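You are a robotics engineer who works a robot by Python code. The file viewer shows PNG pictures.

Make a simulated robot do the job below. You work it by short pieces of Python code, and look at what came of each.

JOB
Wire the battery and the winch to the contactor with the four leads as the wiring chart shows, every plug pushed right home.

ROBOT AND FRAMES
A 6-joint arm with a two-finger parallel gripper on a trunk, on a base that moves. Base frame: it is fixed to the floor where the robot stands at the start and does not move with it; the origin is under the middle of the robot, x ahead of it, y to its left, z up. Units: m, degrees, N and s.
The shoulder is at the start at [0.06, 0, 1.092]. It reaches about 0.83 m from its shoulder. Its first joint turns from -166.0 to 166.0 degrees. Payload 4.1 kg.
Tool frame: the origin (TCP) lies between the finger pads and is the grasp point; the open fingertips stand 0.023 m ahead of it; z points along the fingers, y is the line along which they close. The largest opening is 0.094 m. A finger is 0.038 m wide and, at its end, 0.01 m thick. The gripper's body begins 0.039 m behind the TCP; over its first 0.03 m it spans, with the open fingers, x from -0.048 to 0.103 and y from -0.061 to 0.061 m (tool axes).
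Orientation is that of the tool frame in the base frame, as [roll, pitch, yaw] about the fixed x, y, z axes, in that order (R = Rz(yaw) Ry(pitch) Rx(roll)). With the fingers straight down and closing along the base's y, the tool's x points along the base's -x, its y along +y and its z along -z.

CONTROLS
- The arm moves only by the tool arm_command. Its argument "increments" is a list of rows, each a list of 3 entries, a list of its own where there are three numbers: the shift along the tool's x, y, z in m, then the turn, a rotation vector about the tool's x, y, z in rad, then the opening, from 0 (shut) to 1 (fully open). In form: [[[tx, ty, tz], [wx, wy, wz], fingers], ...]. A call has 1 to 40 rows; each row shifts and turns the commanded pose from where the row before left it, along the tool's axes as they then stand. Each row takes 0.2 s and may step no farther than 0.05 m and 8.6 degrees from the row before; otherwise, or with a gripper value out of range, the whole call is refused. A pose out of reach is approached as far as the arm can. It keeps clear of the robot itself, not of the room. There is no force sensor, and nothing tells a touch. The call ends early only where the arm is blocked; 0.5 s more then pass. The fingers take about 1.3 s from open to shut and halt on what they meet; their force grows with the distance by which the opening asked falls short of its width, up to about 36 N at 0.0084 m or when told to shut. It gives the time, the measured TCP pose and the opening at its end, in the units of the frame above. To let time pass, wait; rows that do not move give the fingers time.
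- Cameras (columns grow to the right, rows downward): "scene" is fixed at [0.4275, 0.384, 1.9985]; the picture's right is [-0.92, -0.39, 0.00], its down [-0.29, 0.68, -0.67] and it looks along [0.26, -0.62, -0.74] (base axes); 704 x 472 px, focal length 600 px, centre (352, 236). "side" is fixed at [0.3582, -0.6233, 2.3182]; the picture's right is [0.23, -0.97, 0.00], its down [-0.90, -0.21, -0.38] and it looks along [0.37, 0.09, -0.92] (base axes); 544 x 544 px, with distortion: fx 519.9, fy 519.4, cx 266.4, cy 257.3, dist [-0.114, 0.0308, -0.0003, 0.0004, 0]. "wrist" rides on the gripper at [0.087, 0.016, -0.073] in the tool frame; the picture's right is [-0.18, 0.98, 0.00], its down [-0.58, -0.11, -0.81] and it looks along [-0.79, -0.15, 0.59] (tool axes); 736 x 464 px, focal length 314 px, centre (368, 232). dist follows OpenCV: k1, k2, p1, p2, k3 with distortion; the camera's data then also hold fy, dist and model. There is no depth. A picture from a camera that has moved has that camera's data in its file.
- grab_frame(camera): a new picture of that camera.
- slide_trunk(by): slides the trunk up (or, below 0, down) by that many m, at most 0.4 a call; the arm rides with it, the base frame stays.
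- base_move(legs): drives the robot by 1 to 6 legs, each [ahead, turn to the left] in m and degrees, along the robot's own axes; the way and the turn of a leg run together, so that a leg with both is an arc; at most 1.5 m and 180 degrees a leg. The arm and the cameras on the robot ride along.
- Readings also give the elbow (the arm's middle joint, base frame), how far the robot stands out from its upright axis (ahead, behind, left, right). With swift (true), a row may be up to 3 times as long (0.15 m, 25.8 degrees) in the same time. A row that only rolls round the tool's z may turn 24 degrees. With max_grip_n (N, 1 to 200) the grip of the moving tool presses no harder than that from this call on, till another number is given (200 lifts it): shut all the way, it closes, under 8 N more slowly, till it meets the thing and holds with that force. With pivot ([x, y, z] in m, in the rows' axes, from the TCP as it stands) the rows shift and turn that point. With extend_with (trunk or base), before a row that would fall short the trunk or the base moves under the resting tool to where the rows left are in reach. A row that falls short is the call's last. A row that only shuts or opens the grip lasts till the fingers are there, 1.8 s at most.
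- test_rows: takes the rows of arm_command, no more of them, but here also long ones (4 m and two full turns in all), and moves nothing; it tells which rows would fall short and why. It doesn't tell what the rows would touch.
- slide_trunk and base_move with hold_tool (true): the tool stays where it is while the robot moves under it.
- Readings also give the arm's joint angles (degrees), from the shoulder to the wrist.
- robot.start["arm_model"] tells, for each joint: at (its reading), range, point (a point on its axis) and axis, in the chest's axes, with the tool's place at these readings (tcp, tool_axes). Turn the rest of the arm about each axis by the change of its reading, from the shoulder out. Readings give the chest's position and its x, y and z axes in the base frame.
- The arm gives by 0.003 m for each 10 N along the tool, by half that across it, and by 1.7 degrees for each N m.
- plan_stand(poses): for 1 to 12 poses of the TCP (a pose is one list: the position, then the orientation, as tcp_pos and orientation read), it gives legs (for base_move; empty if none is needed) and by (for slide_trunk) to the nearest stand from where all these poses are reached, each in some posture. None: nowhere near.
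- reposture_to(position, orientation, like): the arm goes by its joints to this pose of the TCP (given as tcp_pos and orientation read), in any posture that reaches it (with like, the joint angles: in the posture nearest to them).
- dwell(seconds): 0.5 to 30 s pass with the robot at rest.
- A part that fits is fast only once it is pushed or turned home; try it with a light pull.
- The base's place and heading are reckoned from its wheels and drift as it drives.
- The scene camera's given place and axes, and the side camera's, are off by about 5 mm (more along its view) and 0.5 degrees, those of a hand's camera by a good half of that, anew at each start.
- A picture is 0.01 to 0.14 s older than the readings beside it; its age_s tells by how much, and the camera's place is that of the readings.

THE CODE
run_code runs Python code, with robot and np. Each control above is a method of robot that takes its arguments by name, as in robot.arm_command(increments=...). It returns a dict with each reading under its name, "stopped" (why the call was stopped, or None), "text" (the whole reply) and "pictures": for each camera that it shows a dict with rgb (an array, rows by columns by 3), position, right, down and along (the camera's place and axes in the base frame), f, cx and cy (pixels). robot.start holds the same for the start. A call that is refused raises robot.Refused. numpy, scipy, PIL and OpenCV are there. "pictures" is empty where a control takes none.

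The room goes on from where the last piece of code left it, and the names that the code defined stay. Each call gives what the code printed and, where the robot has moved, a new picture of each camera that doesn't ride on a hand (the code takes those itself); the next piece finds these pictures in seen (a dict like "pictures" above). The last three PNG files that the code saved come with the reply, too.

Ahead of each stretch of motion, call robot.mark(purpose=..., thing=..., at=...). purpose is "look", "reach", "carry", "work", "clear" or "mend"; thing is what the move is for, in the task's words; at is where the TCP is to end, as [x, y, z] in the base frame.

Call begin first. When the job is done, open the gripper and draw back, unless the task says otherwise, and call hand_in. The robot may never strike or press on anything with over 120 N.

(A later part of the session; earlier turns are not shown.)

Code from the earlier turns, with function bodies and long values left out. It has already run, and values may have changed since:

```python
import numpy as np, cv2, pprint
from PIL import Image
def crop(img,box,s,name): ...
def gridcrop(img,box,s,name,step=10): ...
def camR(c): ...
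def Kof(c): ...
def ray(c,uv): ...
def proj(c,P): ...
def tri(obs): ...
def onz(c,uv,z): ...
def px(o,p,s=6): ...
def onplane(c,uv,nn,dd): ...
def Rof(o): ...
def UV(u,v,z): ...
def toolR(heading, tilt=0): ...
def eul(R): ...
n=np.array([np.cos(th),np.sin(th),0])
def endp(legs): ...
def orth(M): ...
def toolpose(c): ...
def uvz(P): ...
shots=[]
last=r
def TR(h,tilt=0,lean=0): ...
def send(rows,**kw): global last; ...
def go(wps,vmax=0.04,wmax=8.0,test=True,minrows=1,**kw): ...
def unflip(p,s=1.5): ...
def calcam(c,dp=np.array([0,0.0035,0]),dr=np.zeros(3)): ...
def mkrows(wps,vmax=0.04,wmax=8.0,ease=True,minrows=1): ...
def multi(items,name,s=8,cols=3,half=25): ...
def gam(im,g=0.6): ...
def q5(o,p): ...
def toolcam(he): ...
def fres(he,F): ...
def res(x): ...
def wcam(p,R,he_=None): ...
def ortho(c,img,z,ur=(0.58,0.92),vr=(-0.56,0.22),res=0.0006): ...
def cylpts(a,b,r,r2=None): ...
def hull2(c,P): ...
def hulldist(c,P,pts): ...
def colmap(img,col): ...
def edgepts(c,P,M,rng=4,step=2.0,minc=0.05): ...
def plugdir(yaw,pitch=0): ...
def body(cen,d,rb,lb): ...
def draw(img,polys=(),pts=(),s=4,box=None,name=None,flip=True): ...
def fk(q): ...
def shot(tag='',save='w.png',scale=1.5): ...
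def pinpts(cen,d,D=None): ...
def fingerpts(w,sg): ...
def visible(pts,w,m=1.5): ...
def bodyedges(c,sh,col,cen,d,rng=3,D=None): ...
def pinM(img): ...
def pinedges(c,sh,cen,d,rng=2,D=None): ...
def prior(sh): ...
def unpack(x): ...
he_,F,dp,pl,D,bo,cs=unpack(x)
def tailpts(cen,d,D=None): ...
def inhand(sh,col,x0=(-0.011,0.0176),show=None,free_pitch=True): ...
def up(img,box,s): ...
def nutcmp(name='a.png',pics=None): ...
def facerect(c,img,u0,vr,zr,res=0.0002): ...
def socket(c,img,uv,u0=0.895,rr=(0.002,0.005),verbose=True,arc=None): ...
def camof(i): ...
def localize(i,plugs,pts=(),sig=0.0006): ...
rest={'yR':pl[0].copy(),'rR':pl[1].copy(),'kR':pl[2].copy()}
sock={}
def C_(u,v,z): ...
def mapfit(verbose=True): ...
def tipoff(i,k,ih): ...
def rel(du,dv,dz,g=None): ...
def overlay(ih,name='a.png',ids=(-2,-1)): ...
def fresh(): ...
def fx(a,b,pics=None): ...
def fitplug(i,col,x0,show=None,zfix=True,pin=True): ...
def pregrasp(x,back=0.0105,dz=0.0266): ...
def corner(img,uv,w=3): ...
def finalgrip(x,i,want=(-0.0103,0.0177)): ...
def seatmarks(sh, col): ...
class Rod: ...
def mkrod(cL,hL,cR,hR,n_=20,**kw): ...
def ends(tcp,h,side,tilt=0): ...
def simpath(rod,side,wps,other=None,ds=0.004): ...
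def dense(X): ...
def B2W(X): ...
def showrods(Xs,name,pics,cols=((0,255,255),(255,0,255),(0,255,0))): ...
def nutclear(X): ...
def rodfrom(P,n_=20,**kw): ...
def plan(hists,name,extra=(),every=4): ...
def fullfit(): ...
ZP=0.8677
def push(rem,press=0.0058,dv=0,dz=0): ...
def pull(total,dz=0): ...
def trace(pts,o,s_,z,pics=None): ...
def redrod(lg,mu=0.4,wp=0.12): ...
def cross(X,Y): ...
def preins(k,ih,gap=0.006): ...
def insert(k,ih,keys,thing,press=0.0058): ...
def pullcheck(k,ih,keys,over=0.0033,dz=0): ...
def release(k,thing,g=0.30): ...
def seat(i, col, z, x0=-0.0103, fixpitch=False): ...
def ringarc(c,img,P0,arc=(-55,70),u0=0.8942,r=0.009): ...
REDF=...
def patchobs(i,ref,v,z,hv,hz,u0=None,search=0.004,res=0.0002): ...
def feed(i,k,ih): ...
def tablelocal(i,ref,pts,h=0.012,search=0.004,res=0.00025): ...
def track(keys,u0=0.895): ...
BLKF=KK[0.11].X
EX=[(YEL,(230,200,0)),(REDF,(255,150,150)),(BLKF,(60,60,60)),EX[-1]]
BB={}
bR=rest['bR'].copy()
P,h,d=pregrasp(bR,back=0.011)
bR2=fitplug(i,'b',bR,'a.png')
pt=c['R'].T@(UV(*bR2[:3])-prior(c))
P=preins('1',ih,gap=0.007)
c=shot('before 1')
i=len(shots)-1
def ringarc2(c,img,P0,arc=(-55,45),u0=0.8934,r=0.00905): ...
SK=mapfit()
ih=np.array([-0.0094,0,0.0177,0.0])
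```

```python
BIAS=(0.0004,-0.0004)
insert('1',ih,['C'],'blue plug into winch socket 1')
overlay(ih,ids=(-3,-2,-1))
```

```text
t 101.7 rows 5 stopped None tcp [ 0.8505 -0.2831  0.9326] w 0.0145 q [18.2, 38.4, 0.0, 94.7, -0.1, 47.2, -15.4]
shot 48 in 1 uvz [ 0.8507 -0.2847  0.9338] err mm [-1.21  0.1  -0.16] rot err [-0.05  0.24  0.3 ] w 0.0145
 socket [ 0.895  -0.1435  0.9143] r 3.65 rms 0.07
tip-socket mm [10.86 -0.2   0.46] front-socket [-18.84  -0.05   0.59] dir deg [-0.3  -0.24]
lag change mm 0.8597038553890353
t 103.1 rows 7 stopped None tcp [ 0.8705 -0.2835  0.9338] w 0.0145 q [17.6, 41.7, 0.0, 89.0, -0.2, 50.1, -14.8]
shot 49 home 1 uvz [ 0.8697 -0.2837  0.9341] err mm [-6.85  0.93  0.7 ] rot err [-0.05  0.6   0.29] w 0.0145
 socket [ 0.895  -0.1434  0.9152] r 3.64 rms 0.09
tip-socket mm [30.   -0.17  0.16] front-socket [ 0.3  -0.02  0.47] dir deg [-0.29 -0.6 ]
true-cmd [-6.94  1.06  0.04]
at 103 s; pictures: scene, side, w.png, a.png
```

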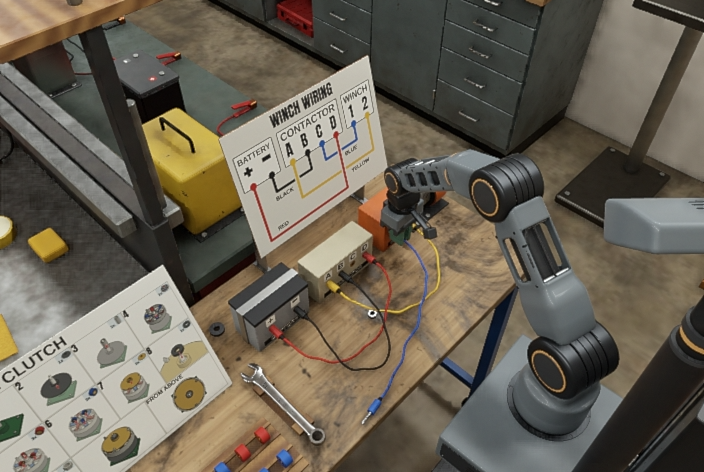

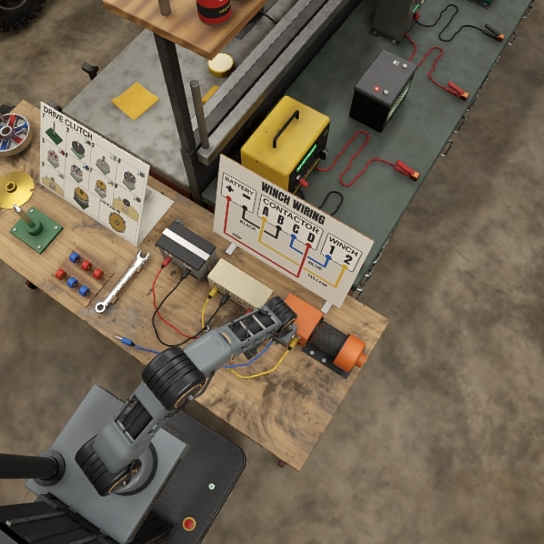

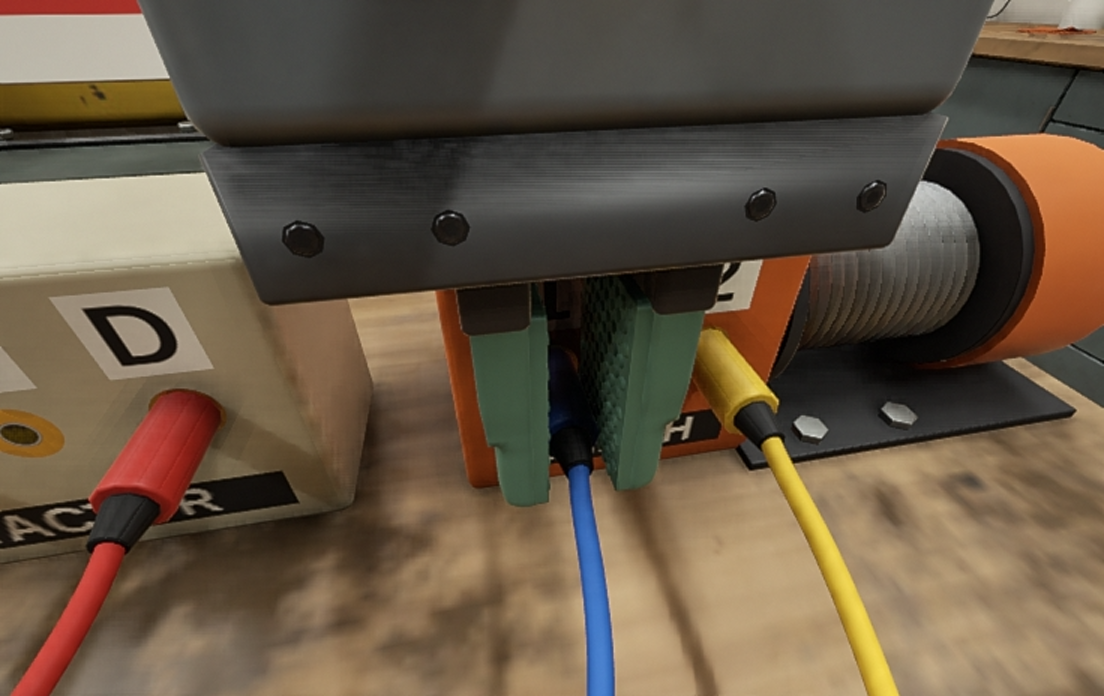

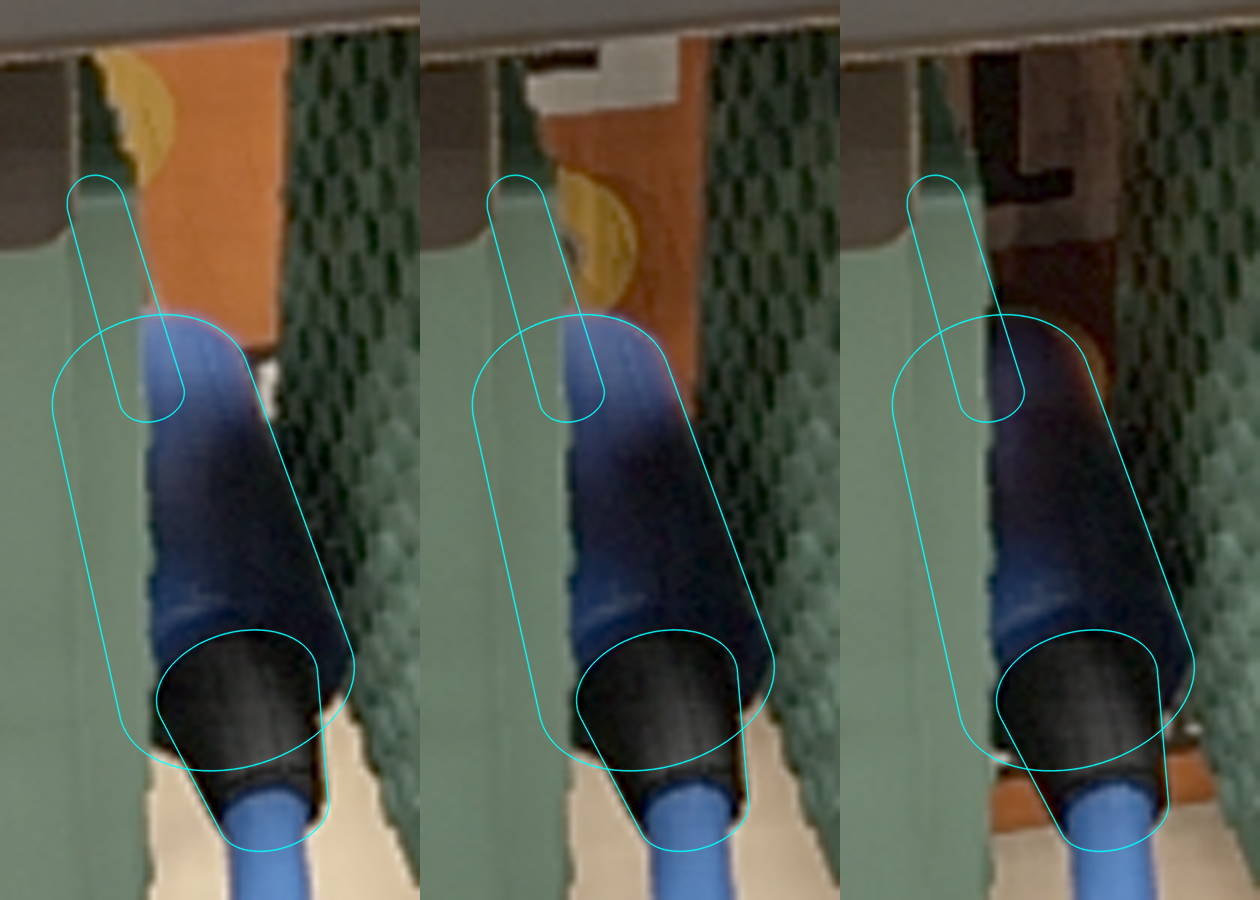

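```python
pullcheck('1',ih,['C'],over=0.0022)
F_=fresh(); gridcrop(F_['scene']['rgb'],(340,240,460,435),6,'b.png'); gridcrop(F_['side']['rgb'],(100,310,170,370),12,'c.png')
```

```text
t 104.1 rows 4 stopped None tcp [ 0.8686 -0.284   0.9326] w 0.0145 q [17.7, 40.8, 0.0, 90.5, -0.2, 48.5, -14.8]
shot 50 pull 1 uvz [ 0.8689 -0.2827  0.9322] err mm [ 1.49  1.85 -1.21] rot err [ 0.2  -0.21  0.14] w 0.0145
 socket [ 0.895  -0.1413  0.9124] r 3.66 rms 0.41
tip-socket mm [30.41 -0.21  0.79] front-socket [ 0.71 -0.14  0.68] dir deg [-0.14  0.21]
true-cmd [ 2.32  0.97 -0.11]
at 104 s; pictures: scene, side, a.png, b.png, c.png
```

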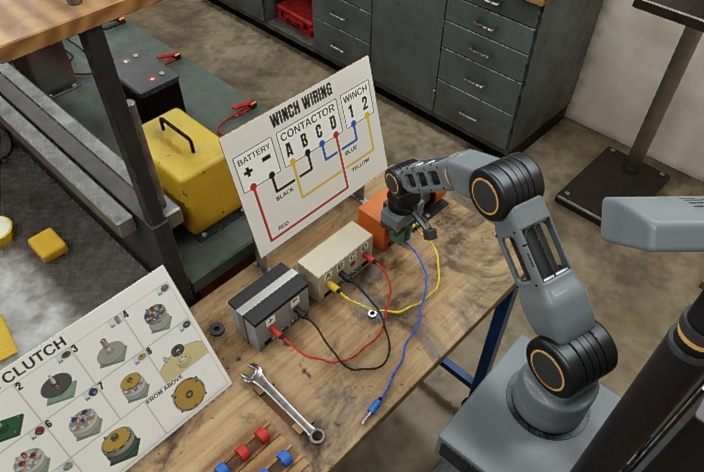

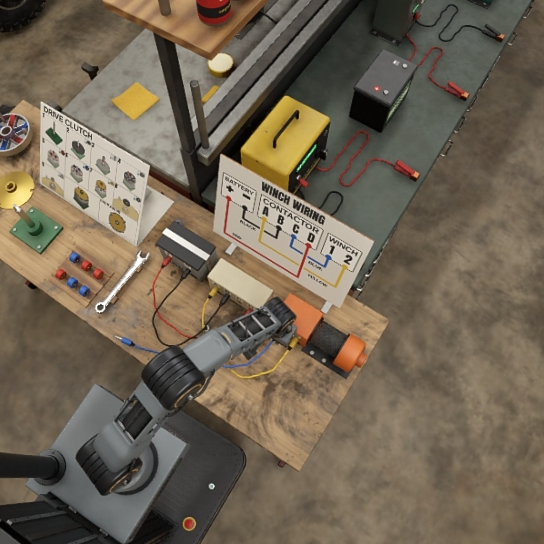

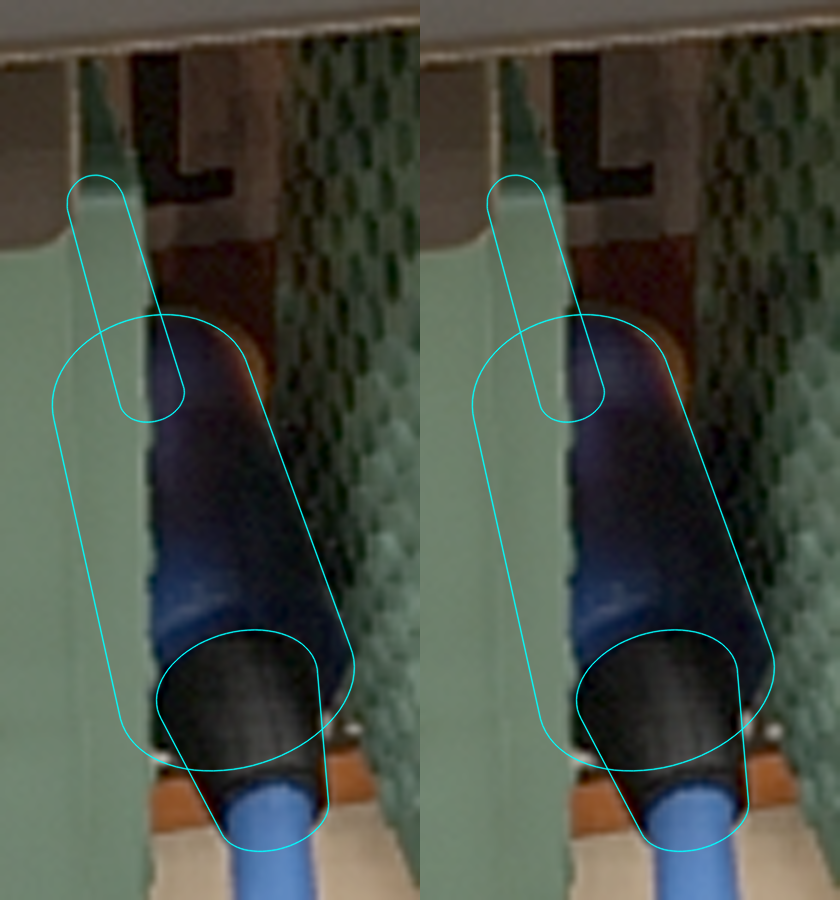

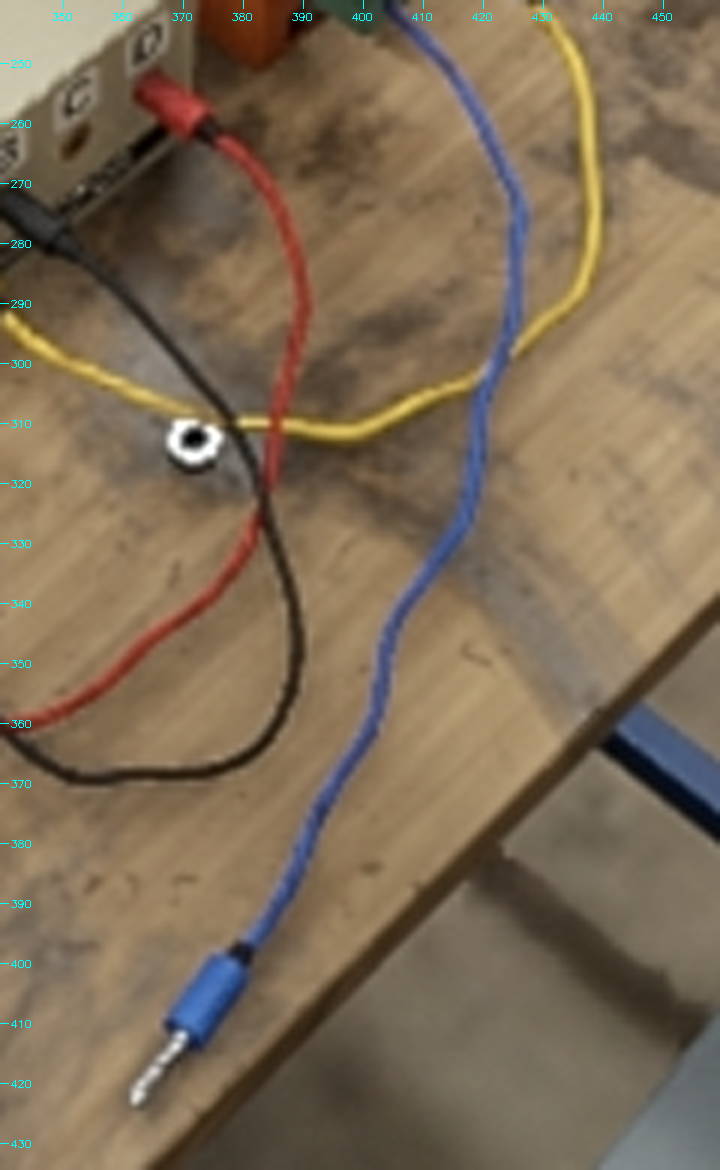

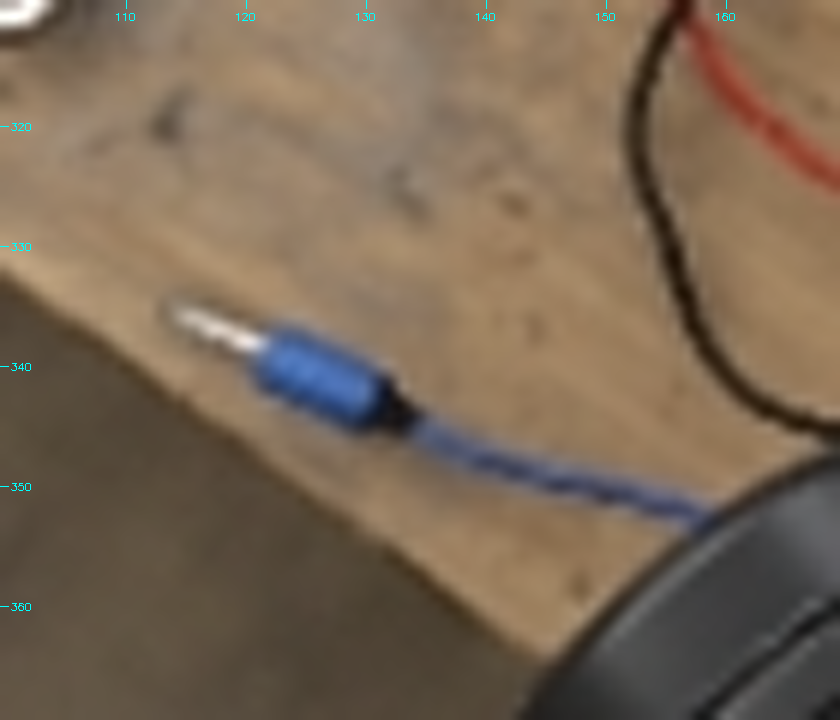

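```python
bc=fx(px((340,240),(207,1000),6),px((100,310),(320,380),12)); bt=fx(px((340,240),(133,1103),6),px((100,310),(166,311),12))
bL=np.array([bc[0]-0.001,bc[1]-0.001,ZP,np.arctan2(*(bt-bc)[[1,0]])]); print(bc,bt,np.degrees(bL[3]))
d=uvz(plugdir(bL[3])); G=bL[:3]-0.0103*d+[0,0,0.0177]; hb=np.degrees(bL[3]); P=preins('C',[-0.0103,0,0.0177])
pathBL=[(*G,hb),(G[0]+0.014,G[1]-0.008,0.925,hb-7),(0.715,0.015,0.99,68),(0.795,-0.065,1.005,35),(0.822,-0.13,0.962,8),(*(P+[-0.007,0.001,0.005]),1),(*P,0),(0.869,-0.144,0.933,0)]
hs=[]
for lg in (0.085,0.11):
    X=BB[lg].X.copy(); w_=np.linspace(1,0,len(X))[:,None]**2; X[:,:2]+=w_*((bL[:3]-0.025*d)-X[1])[:2]; X[0]=bL[:3]+0.015*d; X[1]=bL[:3]-0.025*d
    rod=Rod(X,lg=lg,mu=0.4,wp=0.12); oth={-1:X[-1].copy(),-2:X[-2].copy()}
    h_=simpath(rod,'L',pathBL,oth); hs.append(h_); print(lg,min(nutclear(X) for X in h_),[cross(X,BLKF)+cross(X,REDF) for X in h_[::10]])
plan(hs,'c.png',EX,every=8)
release('1','blue plug in winch socket 1',g=0.28)
P,h,d=pregrasp(bL,back=0.011)
robot.mark(purpose='reach',thing='blue lead, left plug',at=UV(*(P-[0,0,0.009])).round(3).tolist())
DC=np.array([-0.001,0.0005,-0.0008])
go([(C_(0.863,-0.282,0.968),TR(0),0.28),(C_(0.785,-0.16,0.995),TR(35),0.42),(C_(*(P-0.022*d+[0.01,0,0.06])),TR(h-6),0.42),(C_(*(P+[0,0,0.018])),TR(h),0.42),(C_(*P),TR(h),0.42)],vmax=0.045)
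c=shot('round bL'); i=len(shots)-1; bL2=fitplug(i,'b',bL,'a.png')
```

```text
[0.62934527 0.07122216 0.86561561] [0.62240955 0.11433697 0.86336815] 99.1386710274165
0.085 0.040776717023034315 [[], [], [], [(-0.01, 93)], [(-0.06, 81), (0.03, 110)], [(-0.08, 79), (-0.05, 109)], [(-0.09, 80), (-0.08, 98)], [(-0.1, 81), (-0.1, 88)], [(-0.12, 63)], [(-0.14, 31)], [(-0.14, 6)]]
0.11 0.041974252114774985 [[], [], [], [(-0.01, 94)], [(-0.06, 87), (-0.06, 85), (0.03, 110)], [(-0.08, 85), (-0.05, 109)], [(-0.09, 87), (-0.08, 100)], [(-0.11, 86), (-0.11, 91)], [(-0.13, 66)], [(-0.14, 33)], [(-0.14, 10)]]
t 105.0 rows 2 stopped None tcp [ 0.869  -0.2837  0.9314] w 0.0264 q [17.8, 41.2, 0.0, 90.0, 0.2, 48.9, -15.3]
test: every row is in reach
t 108.7 rows 16 stopped None tcp [0.6306 0.0566 0.8917] w 0.0392 q [-36.9, 23.7, 0.0, 132.7, -0.4, 23.4, -59.3]
shot 51 round bL uvz [0.6294 0.0575 0.8924] err mm [-1.67 -1.36 -2.7 ] rot err [0.16 0.03 0.08] w 0.0392
plug [0.6284 0.0695 0.8677] yaw 99.22 in tool [-12.54  -0.33  24.34] yaw in tool 0.16 med 0.23
at 109 s; pictures: scene, side, c.png, w.png, a.png
```

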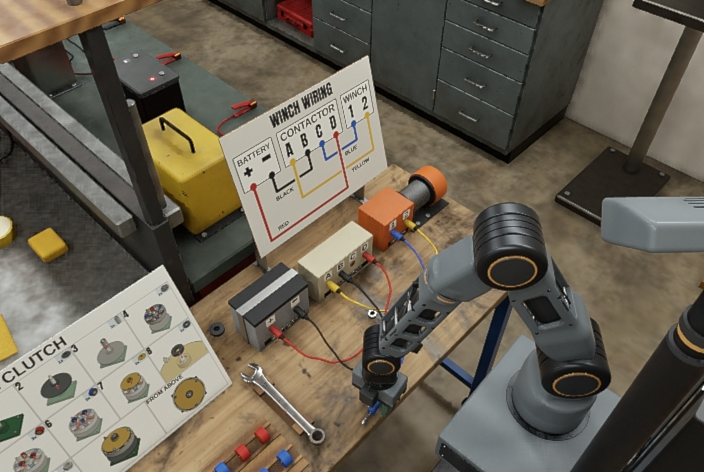

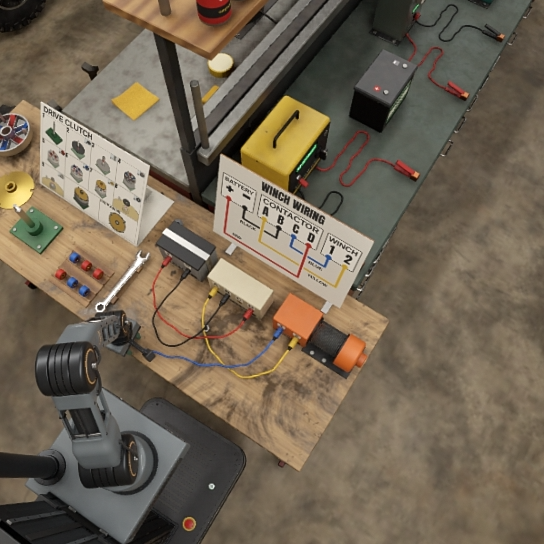

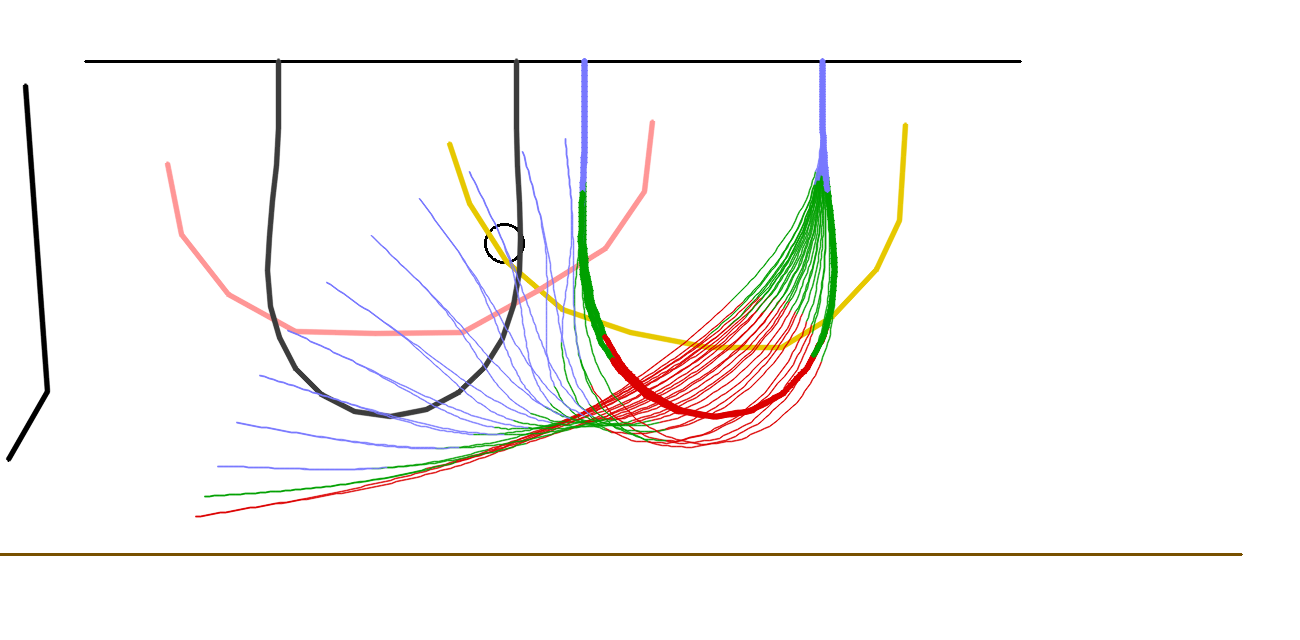

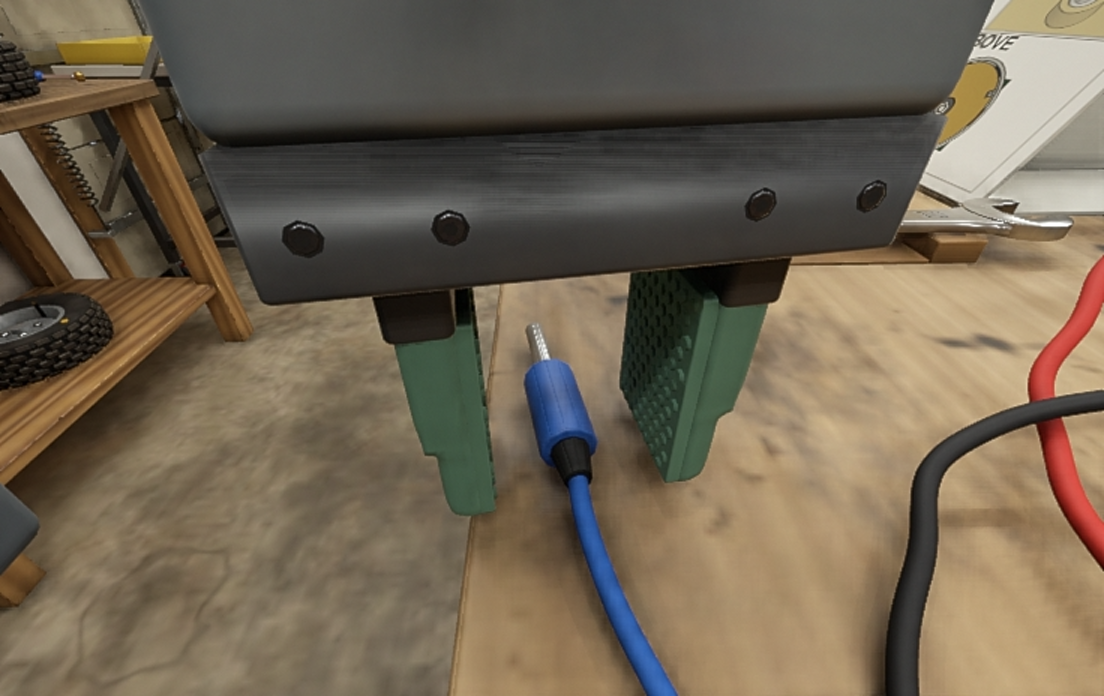

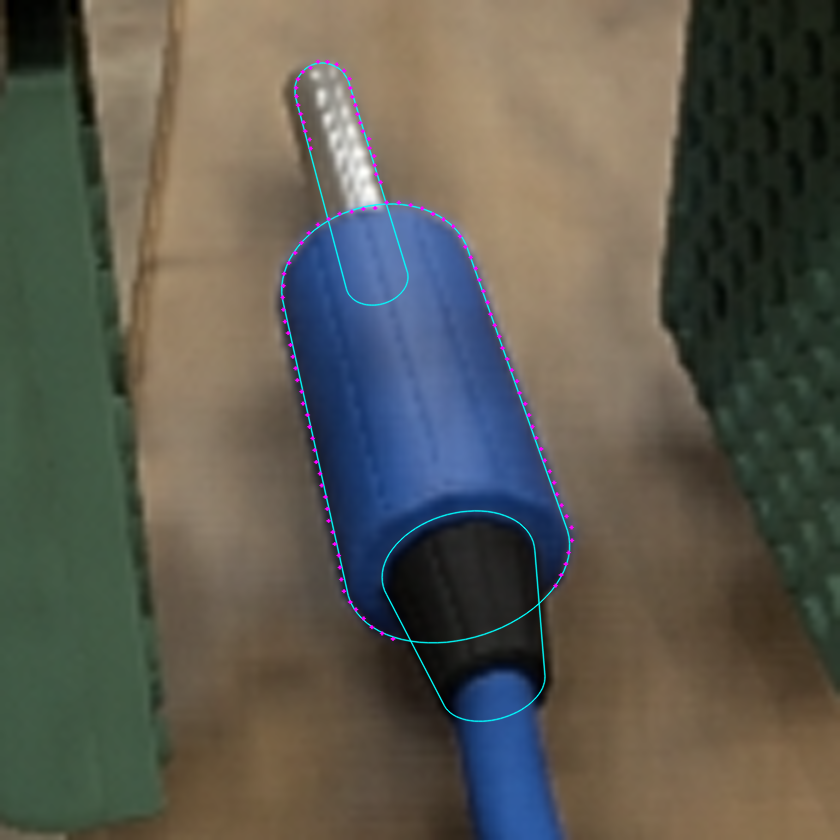

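```python
finalgrip(bL2,51,want=(-0.0110,0.0175))
c=shot('gripped bL',save=None); i=len(shots)-1
pt=c['R'].T@(UV(*bL2[:3])-prior(c)); print('plug in tool',pt*1000)
for z in (0.016,0.017,0.018,0.019): seat(i,'b',z)
ih=seat(i,'b',pt[2],pt[0])
assert 0.012<last['gripper_width']<0.017 and 0.015<pt[2]<0.0198
P=preins('C',ih,gap=0.006); DC=np.array([-0.001,0.0008,-0.0015])
robot.mark(purpose='carry',thing='blue lead, plug for contactor C',at=UV(*P).round(3).tolist())
go([(C_(0.644,0.051,0.925),TR(92),0),(C_(0.715,0.015,0.99),TR(68),0),(C_(0.795,-0.065,1.005),TR(35),0),(C_(0.821,-0.131,0.962),TR(8),0),(C_(*(P+[-0.007,0.001,0.005])),TR(1),0),(C_(*P),TR(0.1),0)],vmax=0.033)
c=shot('before C'); i=len(shots)-1; seat(i,'b',pt[2]); overlay(ih)
track(['C~']); SK=mapfit(False); e=tipoff(i,'C',ih)
Image.fromarray(np.vstack([facerect(camof(j),shots[j]['rgb'],0.8945,(-0.36,0.02),(0.85,0.95),0.00028) for j in (22,i)])).save('b.png')
```

```text
final shift [-1.54 -0.33  6.84] yaw -0.16
t 110.3 rows 3 stopped None tcp [0.6296 0.0589 0.8874] w 0.0146 q [-37.3, 24.9, 0.0, 132.4, -0.4, 22.7, -58.8]
shot 52 gripped bL uvz [0.6293 0.0596 0.8873] err mm [-1.89 -0.82 -0.99] rot err [0.13 0.12 0.19] w 0.0146
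plug in tool [-10.307072    -0.57538697  19.61268313]
seat 52 x -6.29 z 16.0 pitch -1.78
seat 52 x -7.47 z 17.0 pitch -0.83
seat 52 x -8.62 z 18.0 pitch 0.13
seat 52 x -9.74 z 19.0 pitch 1.06
seat 52 x -10.41 z 19.61 pitch 1.63
test: every row is in reach
t 113.9 rows 15 stopped None tcp [ 0.8344 -0.1454  0.9349] w 0.0146 q [1.9, 32.9, 0.0, 104.1, -0.1, 42.8, 0.7]
shot 53 before C uvz [ 0.8336 -0.1452  0.9355] err mm [-0.26 -0.58 -0.56] rot err [ 0.12 -0.13  0.17] w 0.0146
seat 53 x -10.2 z 19.61 pitch 2.02
 ring [ 0.8942 -0.1441  0.9138] rms 0.09 mean 0.01 14
tip-socket mm [-4.42 -1.38  2.67] front-socket [-34.11  -1.35   1.76] dir deg [-0.06  1.76]
at 114 s; pictures: scene, side, w.png, a.png, b.png
```

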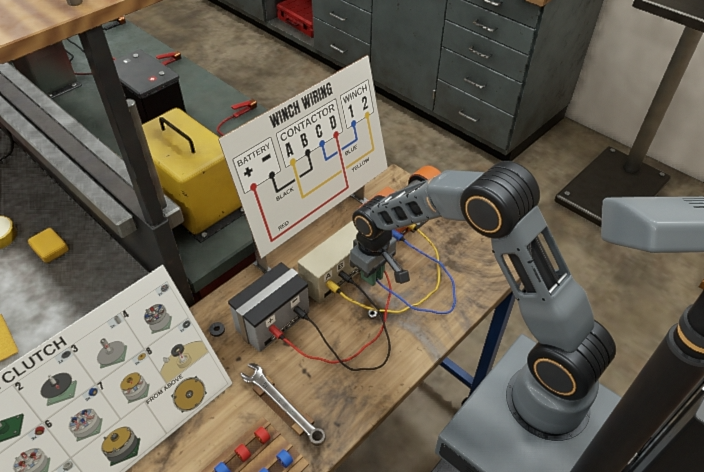

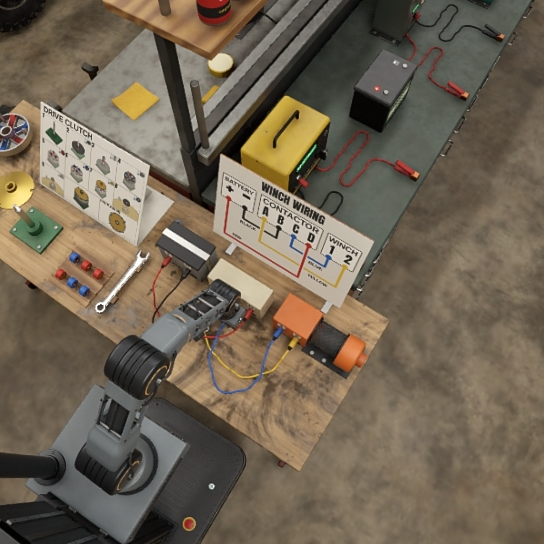

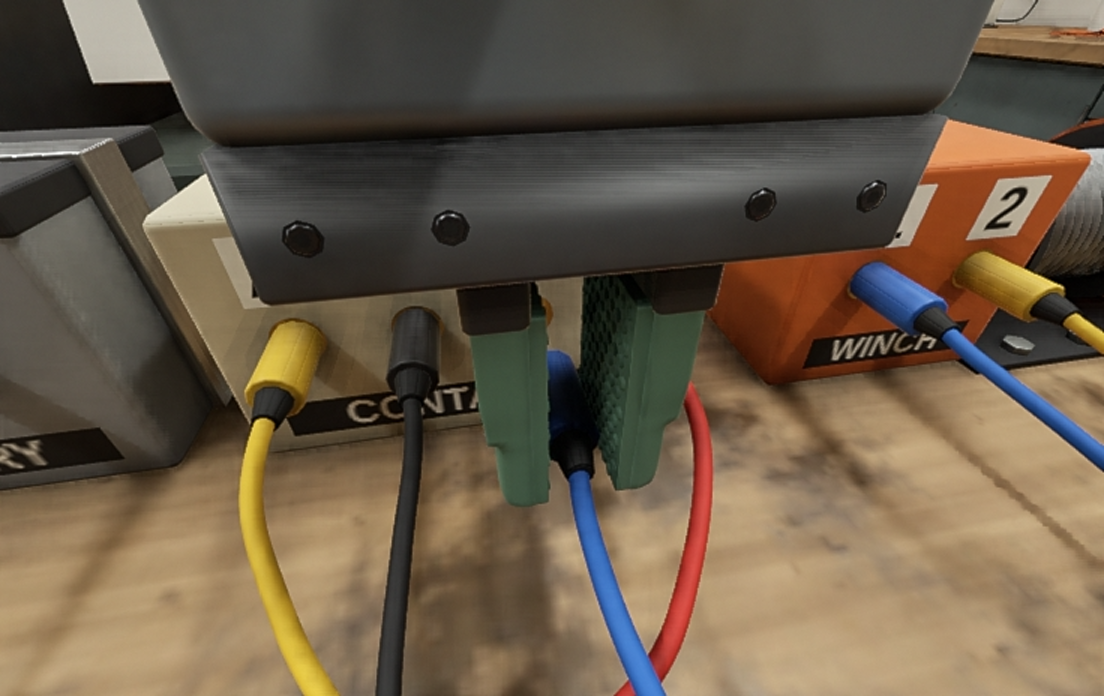

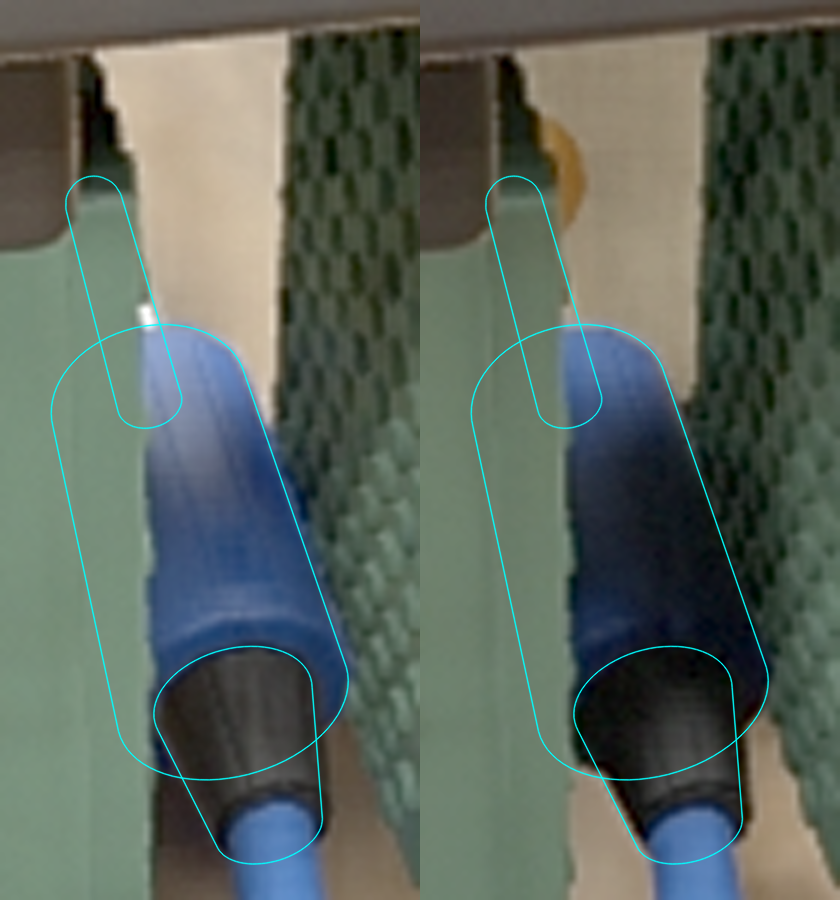

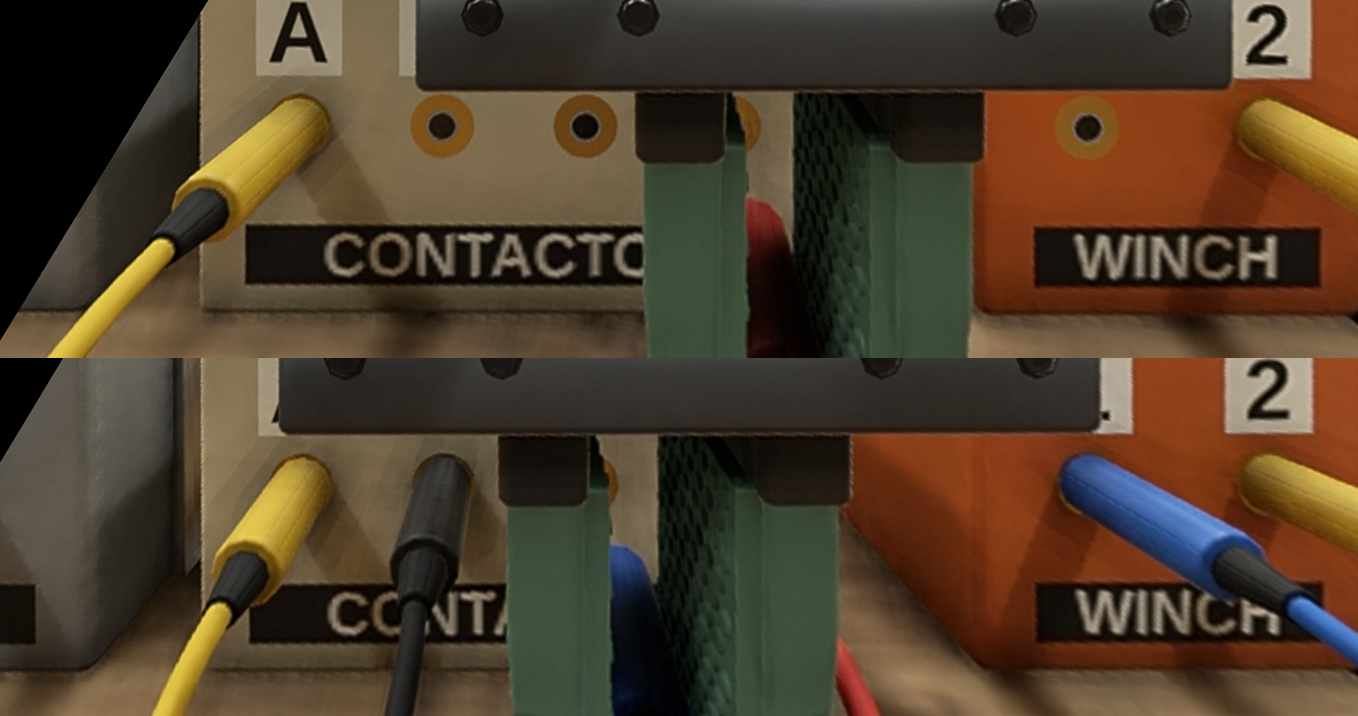

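```python
shots[53].pop('true'); ring53=sock.pop((53,'C'))
def patchset(i):
    out=[]
    for a in ((22,-0.080,0.879,0.010,0.011),(22,-0.3336,0.941,0.013,0.013),(22,-0.29,0.877,0.016,0.010)):
        try: out.append(patchobs(i,*a))
        except Exception as ex: print('no patch',a)
    return out
obs=patchset(53); localize(53,[],obs+[(SK['C'],ring53)],sig=0.0007)
ih=np.array([-0.0086,0,0.0181,np.radians(0.3)]); e=tipoff(53,'C',ih); overlay(ih)
print('direct',(1000*(uvz(shots[53]['true']+shots[53]['R']@[ih[0]-0.0447,0,0.0179])-uvz(onplane(camof(53),ring53,n,SK['C'][0])))).round(2))
```

```text
patch -0.08 shift mm -0.93 -1.26 ncc 0.97
 patch -0.3336 shift mm -0.62 0.09 ncc 0.84
 patch -0.29 shift mm -1.08 -0.25 ncc 0.99
53 true [ 0.8344 -0.1447  0.9355] true-cam [0.75 0.5  0.  ] true-tcp [0.   0.66 0.64] true-cmd [ 0.49 -0.08 -0.56]
tip-socket mm [-6.27 -0.97  2.83] front-socket [-35.97  -0.93   2.61] dir deg [-0.07  0.43]
direct [-6.27 -1.35  3.21]
at 114 s; pictures: a.png
```

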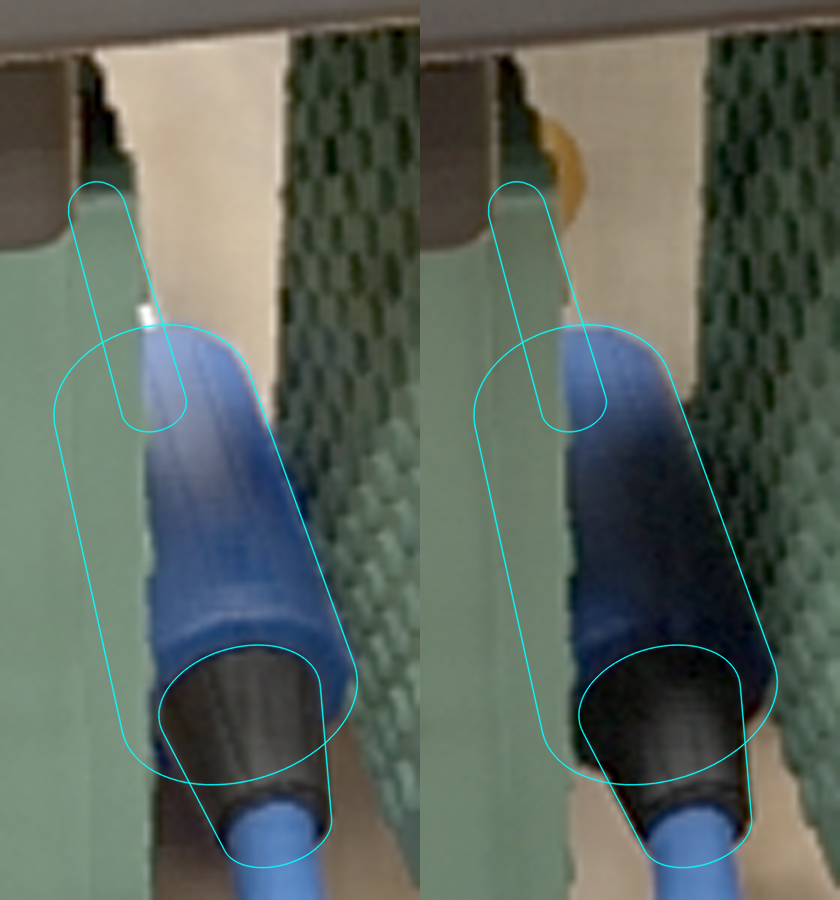

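```python
def track(keys,u0=0.895):
    i=len(shots)-1; obs=[]
    for a in ((22,-0.080,0.879,0.010,0.011),(22,-0.3336,0.941,0.013,0.013),(22,-0.29,0.877,0.016,0.010),(12,-0.064,0.941,0.014,0.013)):
        try:
            u0_=0.8945+0.0035*(a[1]+0.1); o=patchobs(i,*a)
            g=lambda j,m:cv2.cvtColor(facerect(camof(j),shots[j]['rgb'],u0_,(a[1]-a[3]-m,a[1]+a[3]+m),(a[2]-a[4]-m,a[2]+a[4]+m)),cv2.COLOR_RGB2GRAY).astype(np.float32)
            if cv2.matchTemplate(g(i,0.004),g(a[0],0),cv2.TM_CCOEFF_NORMED).max()>0.88: obs.append(o)
        except Exception as ex: pass
    if obs: localize(i,[],obs,sig=0.0007)
    else: shots[i]['true']=prior(shots[i])
BIAS=(0.0001,-0.0002)
insert('C',ih,[],'blue plug into contactor socket C')
overlay(ih,ids=(-3,-2,-1))
```

```text
t 115.2 rows 5 stopped None tcp [ 0.8493 -0.1437  0.9321] w 0.0145 q [1.6, 35.4, 0.0, 100.3, -0.3, 43.9, 1.2]
shot 54 in C uvz [ 0.8499 -0.1428  0.9336] err mm [-0.26  0.74  0.56] rot err [ 0.15 -0.38  0.29] w 0.0145
 patch -0.08 shift mm 0.23 -0.1 ncc 0.96
 patch -0.3336 shift mm 2.0 0.07 ncc 0.85
 patch -0.29 shift mm 1.08 0.17 ncc 0.99
 patch -0.064 shift mm 0.47 0.15 ncc 0.44
54 true [ 0.8492 -0.1436  0.9332] true-cam [-0.68 -0.79 -0.4 ] true-tcp [-0.1   0.06  1.12] true-cmd [-0.94 -0.05  0.15]
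tip-socket mm [ 8.63 -0.01  0.72] front-socket [-21.07   0.09   0.37] dir deg [-0.19  0.68]
lag change mm -1.4312457130591627
t 116.7 rows 7 stopped None tcp [ 0.8704 -0.1454  0.9334] w 0.0145 q [1.7, 38.9, 0.0, 93.9, -0.3, 47.5, 1.2]
shot 55 home C uvz [ 0.8713 -0.1438  0.9342] err mm [-5.67 -0.29  1.71] rot err [0.19 0.26 0.24] w 0.0145
 patch -0.08 shift mm -1.0 0.25 ncc 0.9
 patch -0.3336 shift mm 3.28 0.46 ncc 0.01
 patch -0.29 shift mm 0.41 0.98 ncc 0.99
 patch -0.064 shift mm -0.82 0.45 ncc 0.83
55 true [ 0.8703 -0.1439  0.9339] true-cam [-1.01 -0.02 -0.27] true-tcp [-0.07  1.49  0.51] true-cmd [-6.68 -0.31  1.44]
tip-socket mm [29.57 -0.23  0.82] front-socket [-0.13 -0.16  0.8 ] dir deg [-0.14  0.04]
true-cmd [-6.68 -0.31  1.44]
at 117 s; pictures: scene, side, w.png, a.png
```

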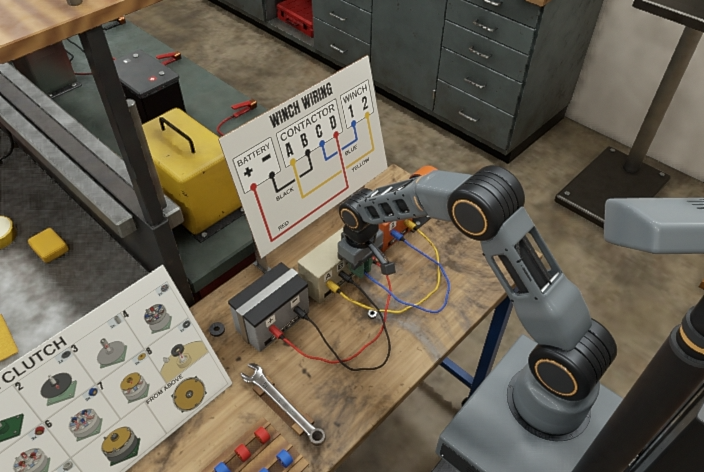

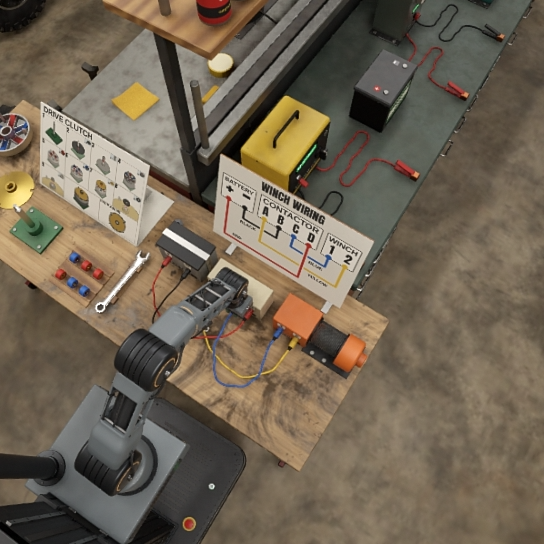

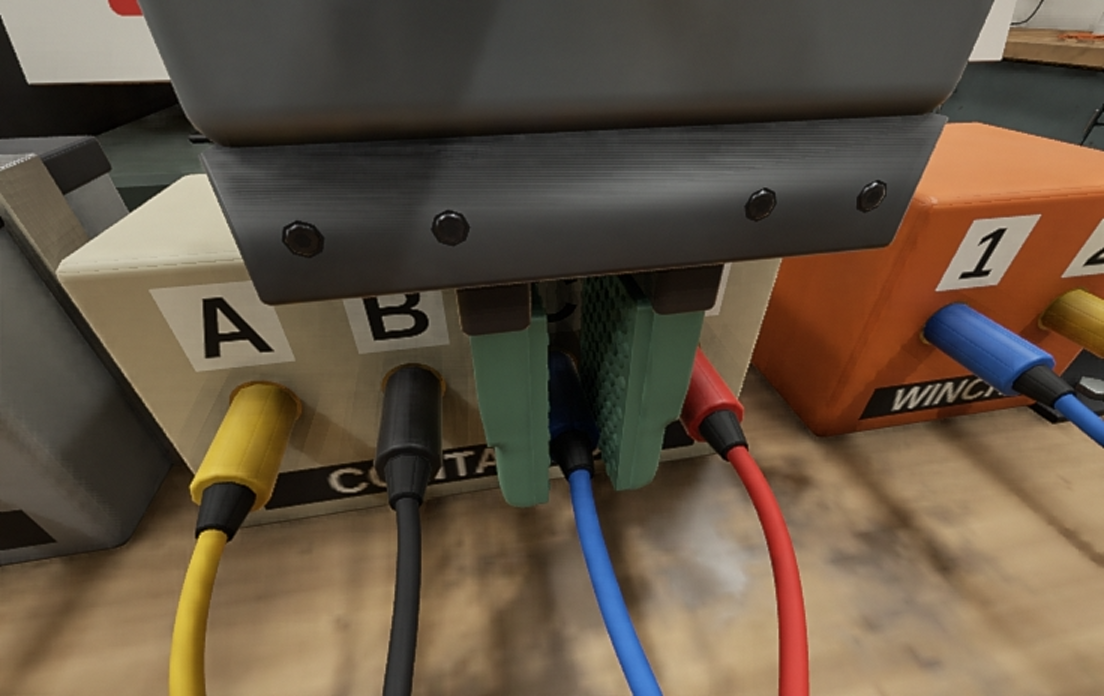

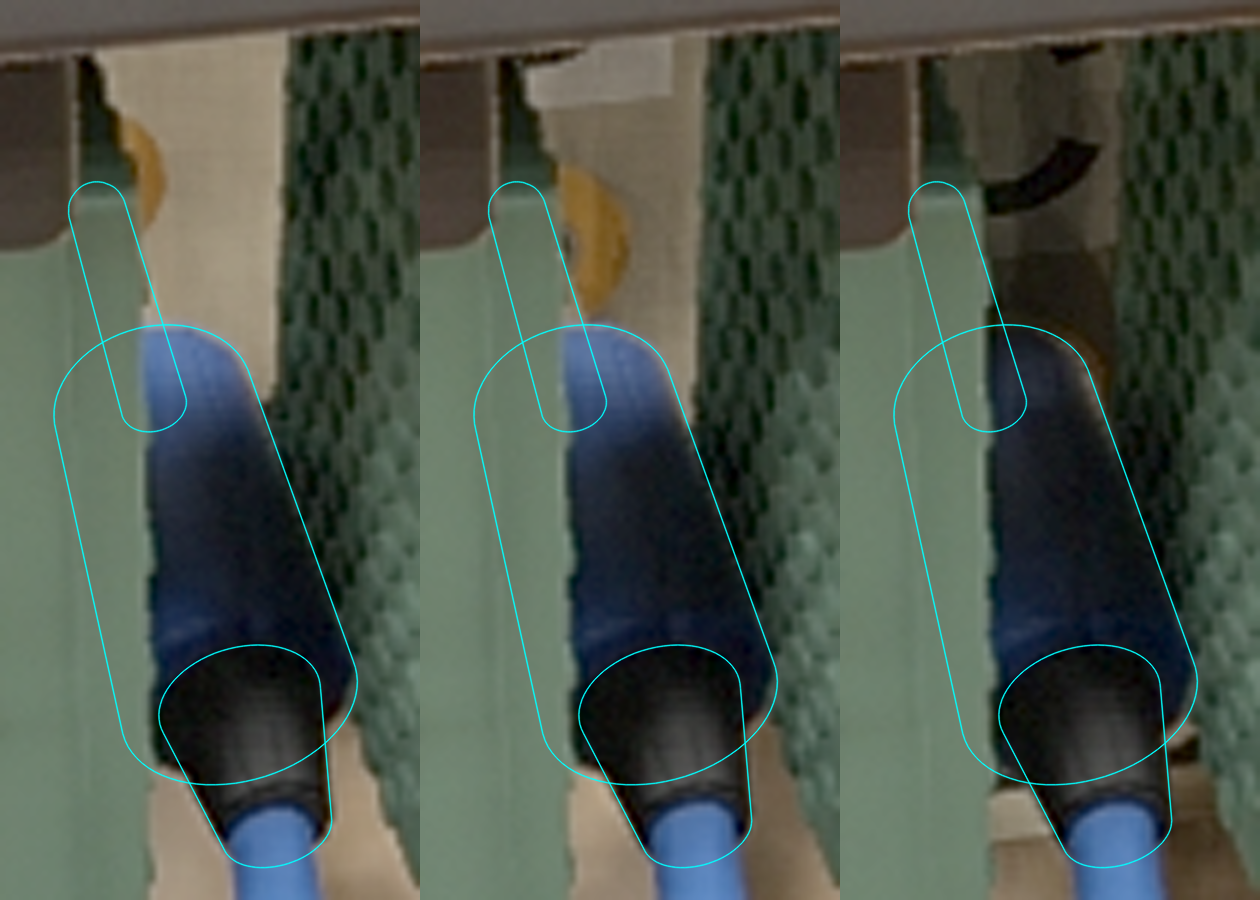

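```python
pullcheck('C',ih,[],over=0.0028)
```

```text
t 117.6 rows 4 stopped None tcp [ 0.87   -0.1435  0.9317] w 0.0145 q [1.7, 38.0, 0.0, 95.5, -0.4, 45.9, 1.4]
shot 56 pull C uvz [ 0.8702 -0.1436  0.9339] err mm [ 2.71 -0.05  1.48] rot err [ 0.17 -0.58  0.42] w 0.0145
 patch -0.08 shift mm 0.11 -0.41 ncc 0.9
 patch -0.3336 shift mm 3.08 -0.58 ncc 0.03
 patch -0.29 shift mm 0.48 -0.27 ncc 0.99
 patch -0.064 shift mm 0.23 0.01 ncc 0.82
56 true [ 0.87   -0.1437  0.9333] true-cam [-0.24 -0.1  -0.65] true-tcp [-0.02 -0.23  1.59] true-cmd [ 2.47 -0.15  0.83]
tip-socket mm [29.5  -0.23  0.99] front-socket [-0.2  -0.07  0.53] dir deg [-0.32  0.88]
true-cmd [ 2.47 -0.15  0.83]
at 118 s; pictures: scene, side, a.png
```

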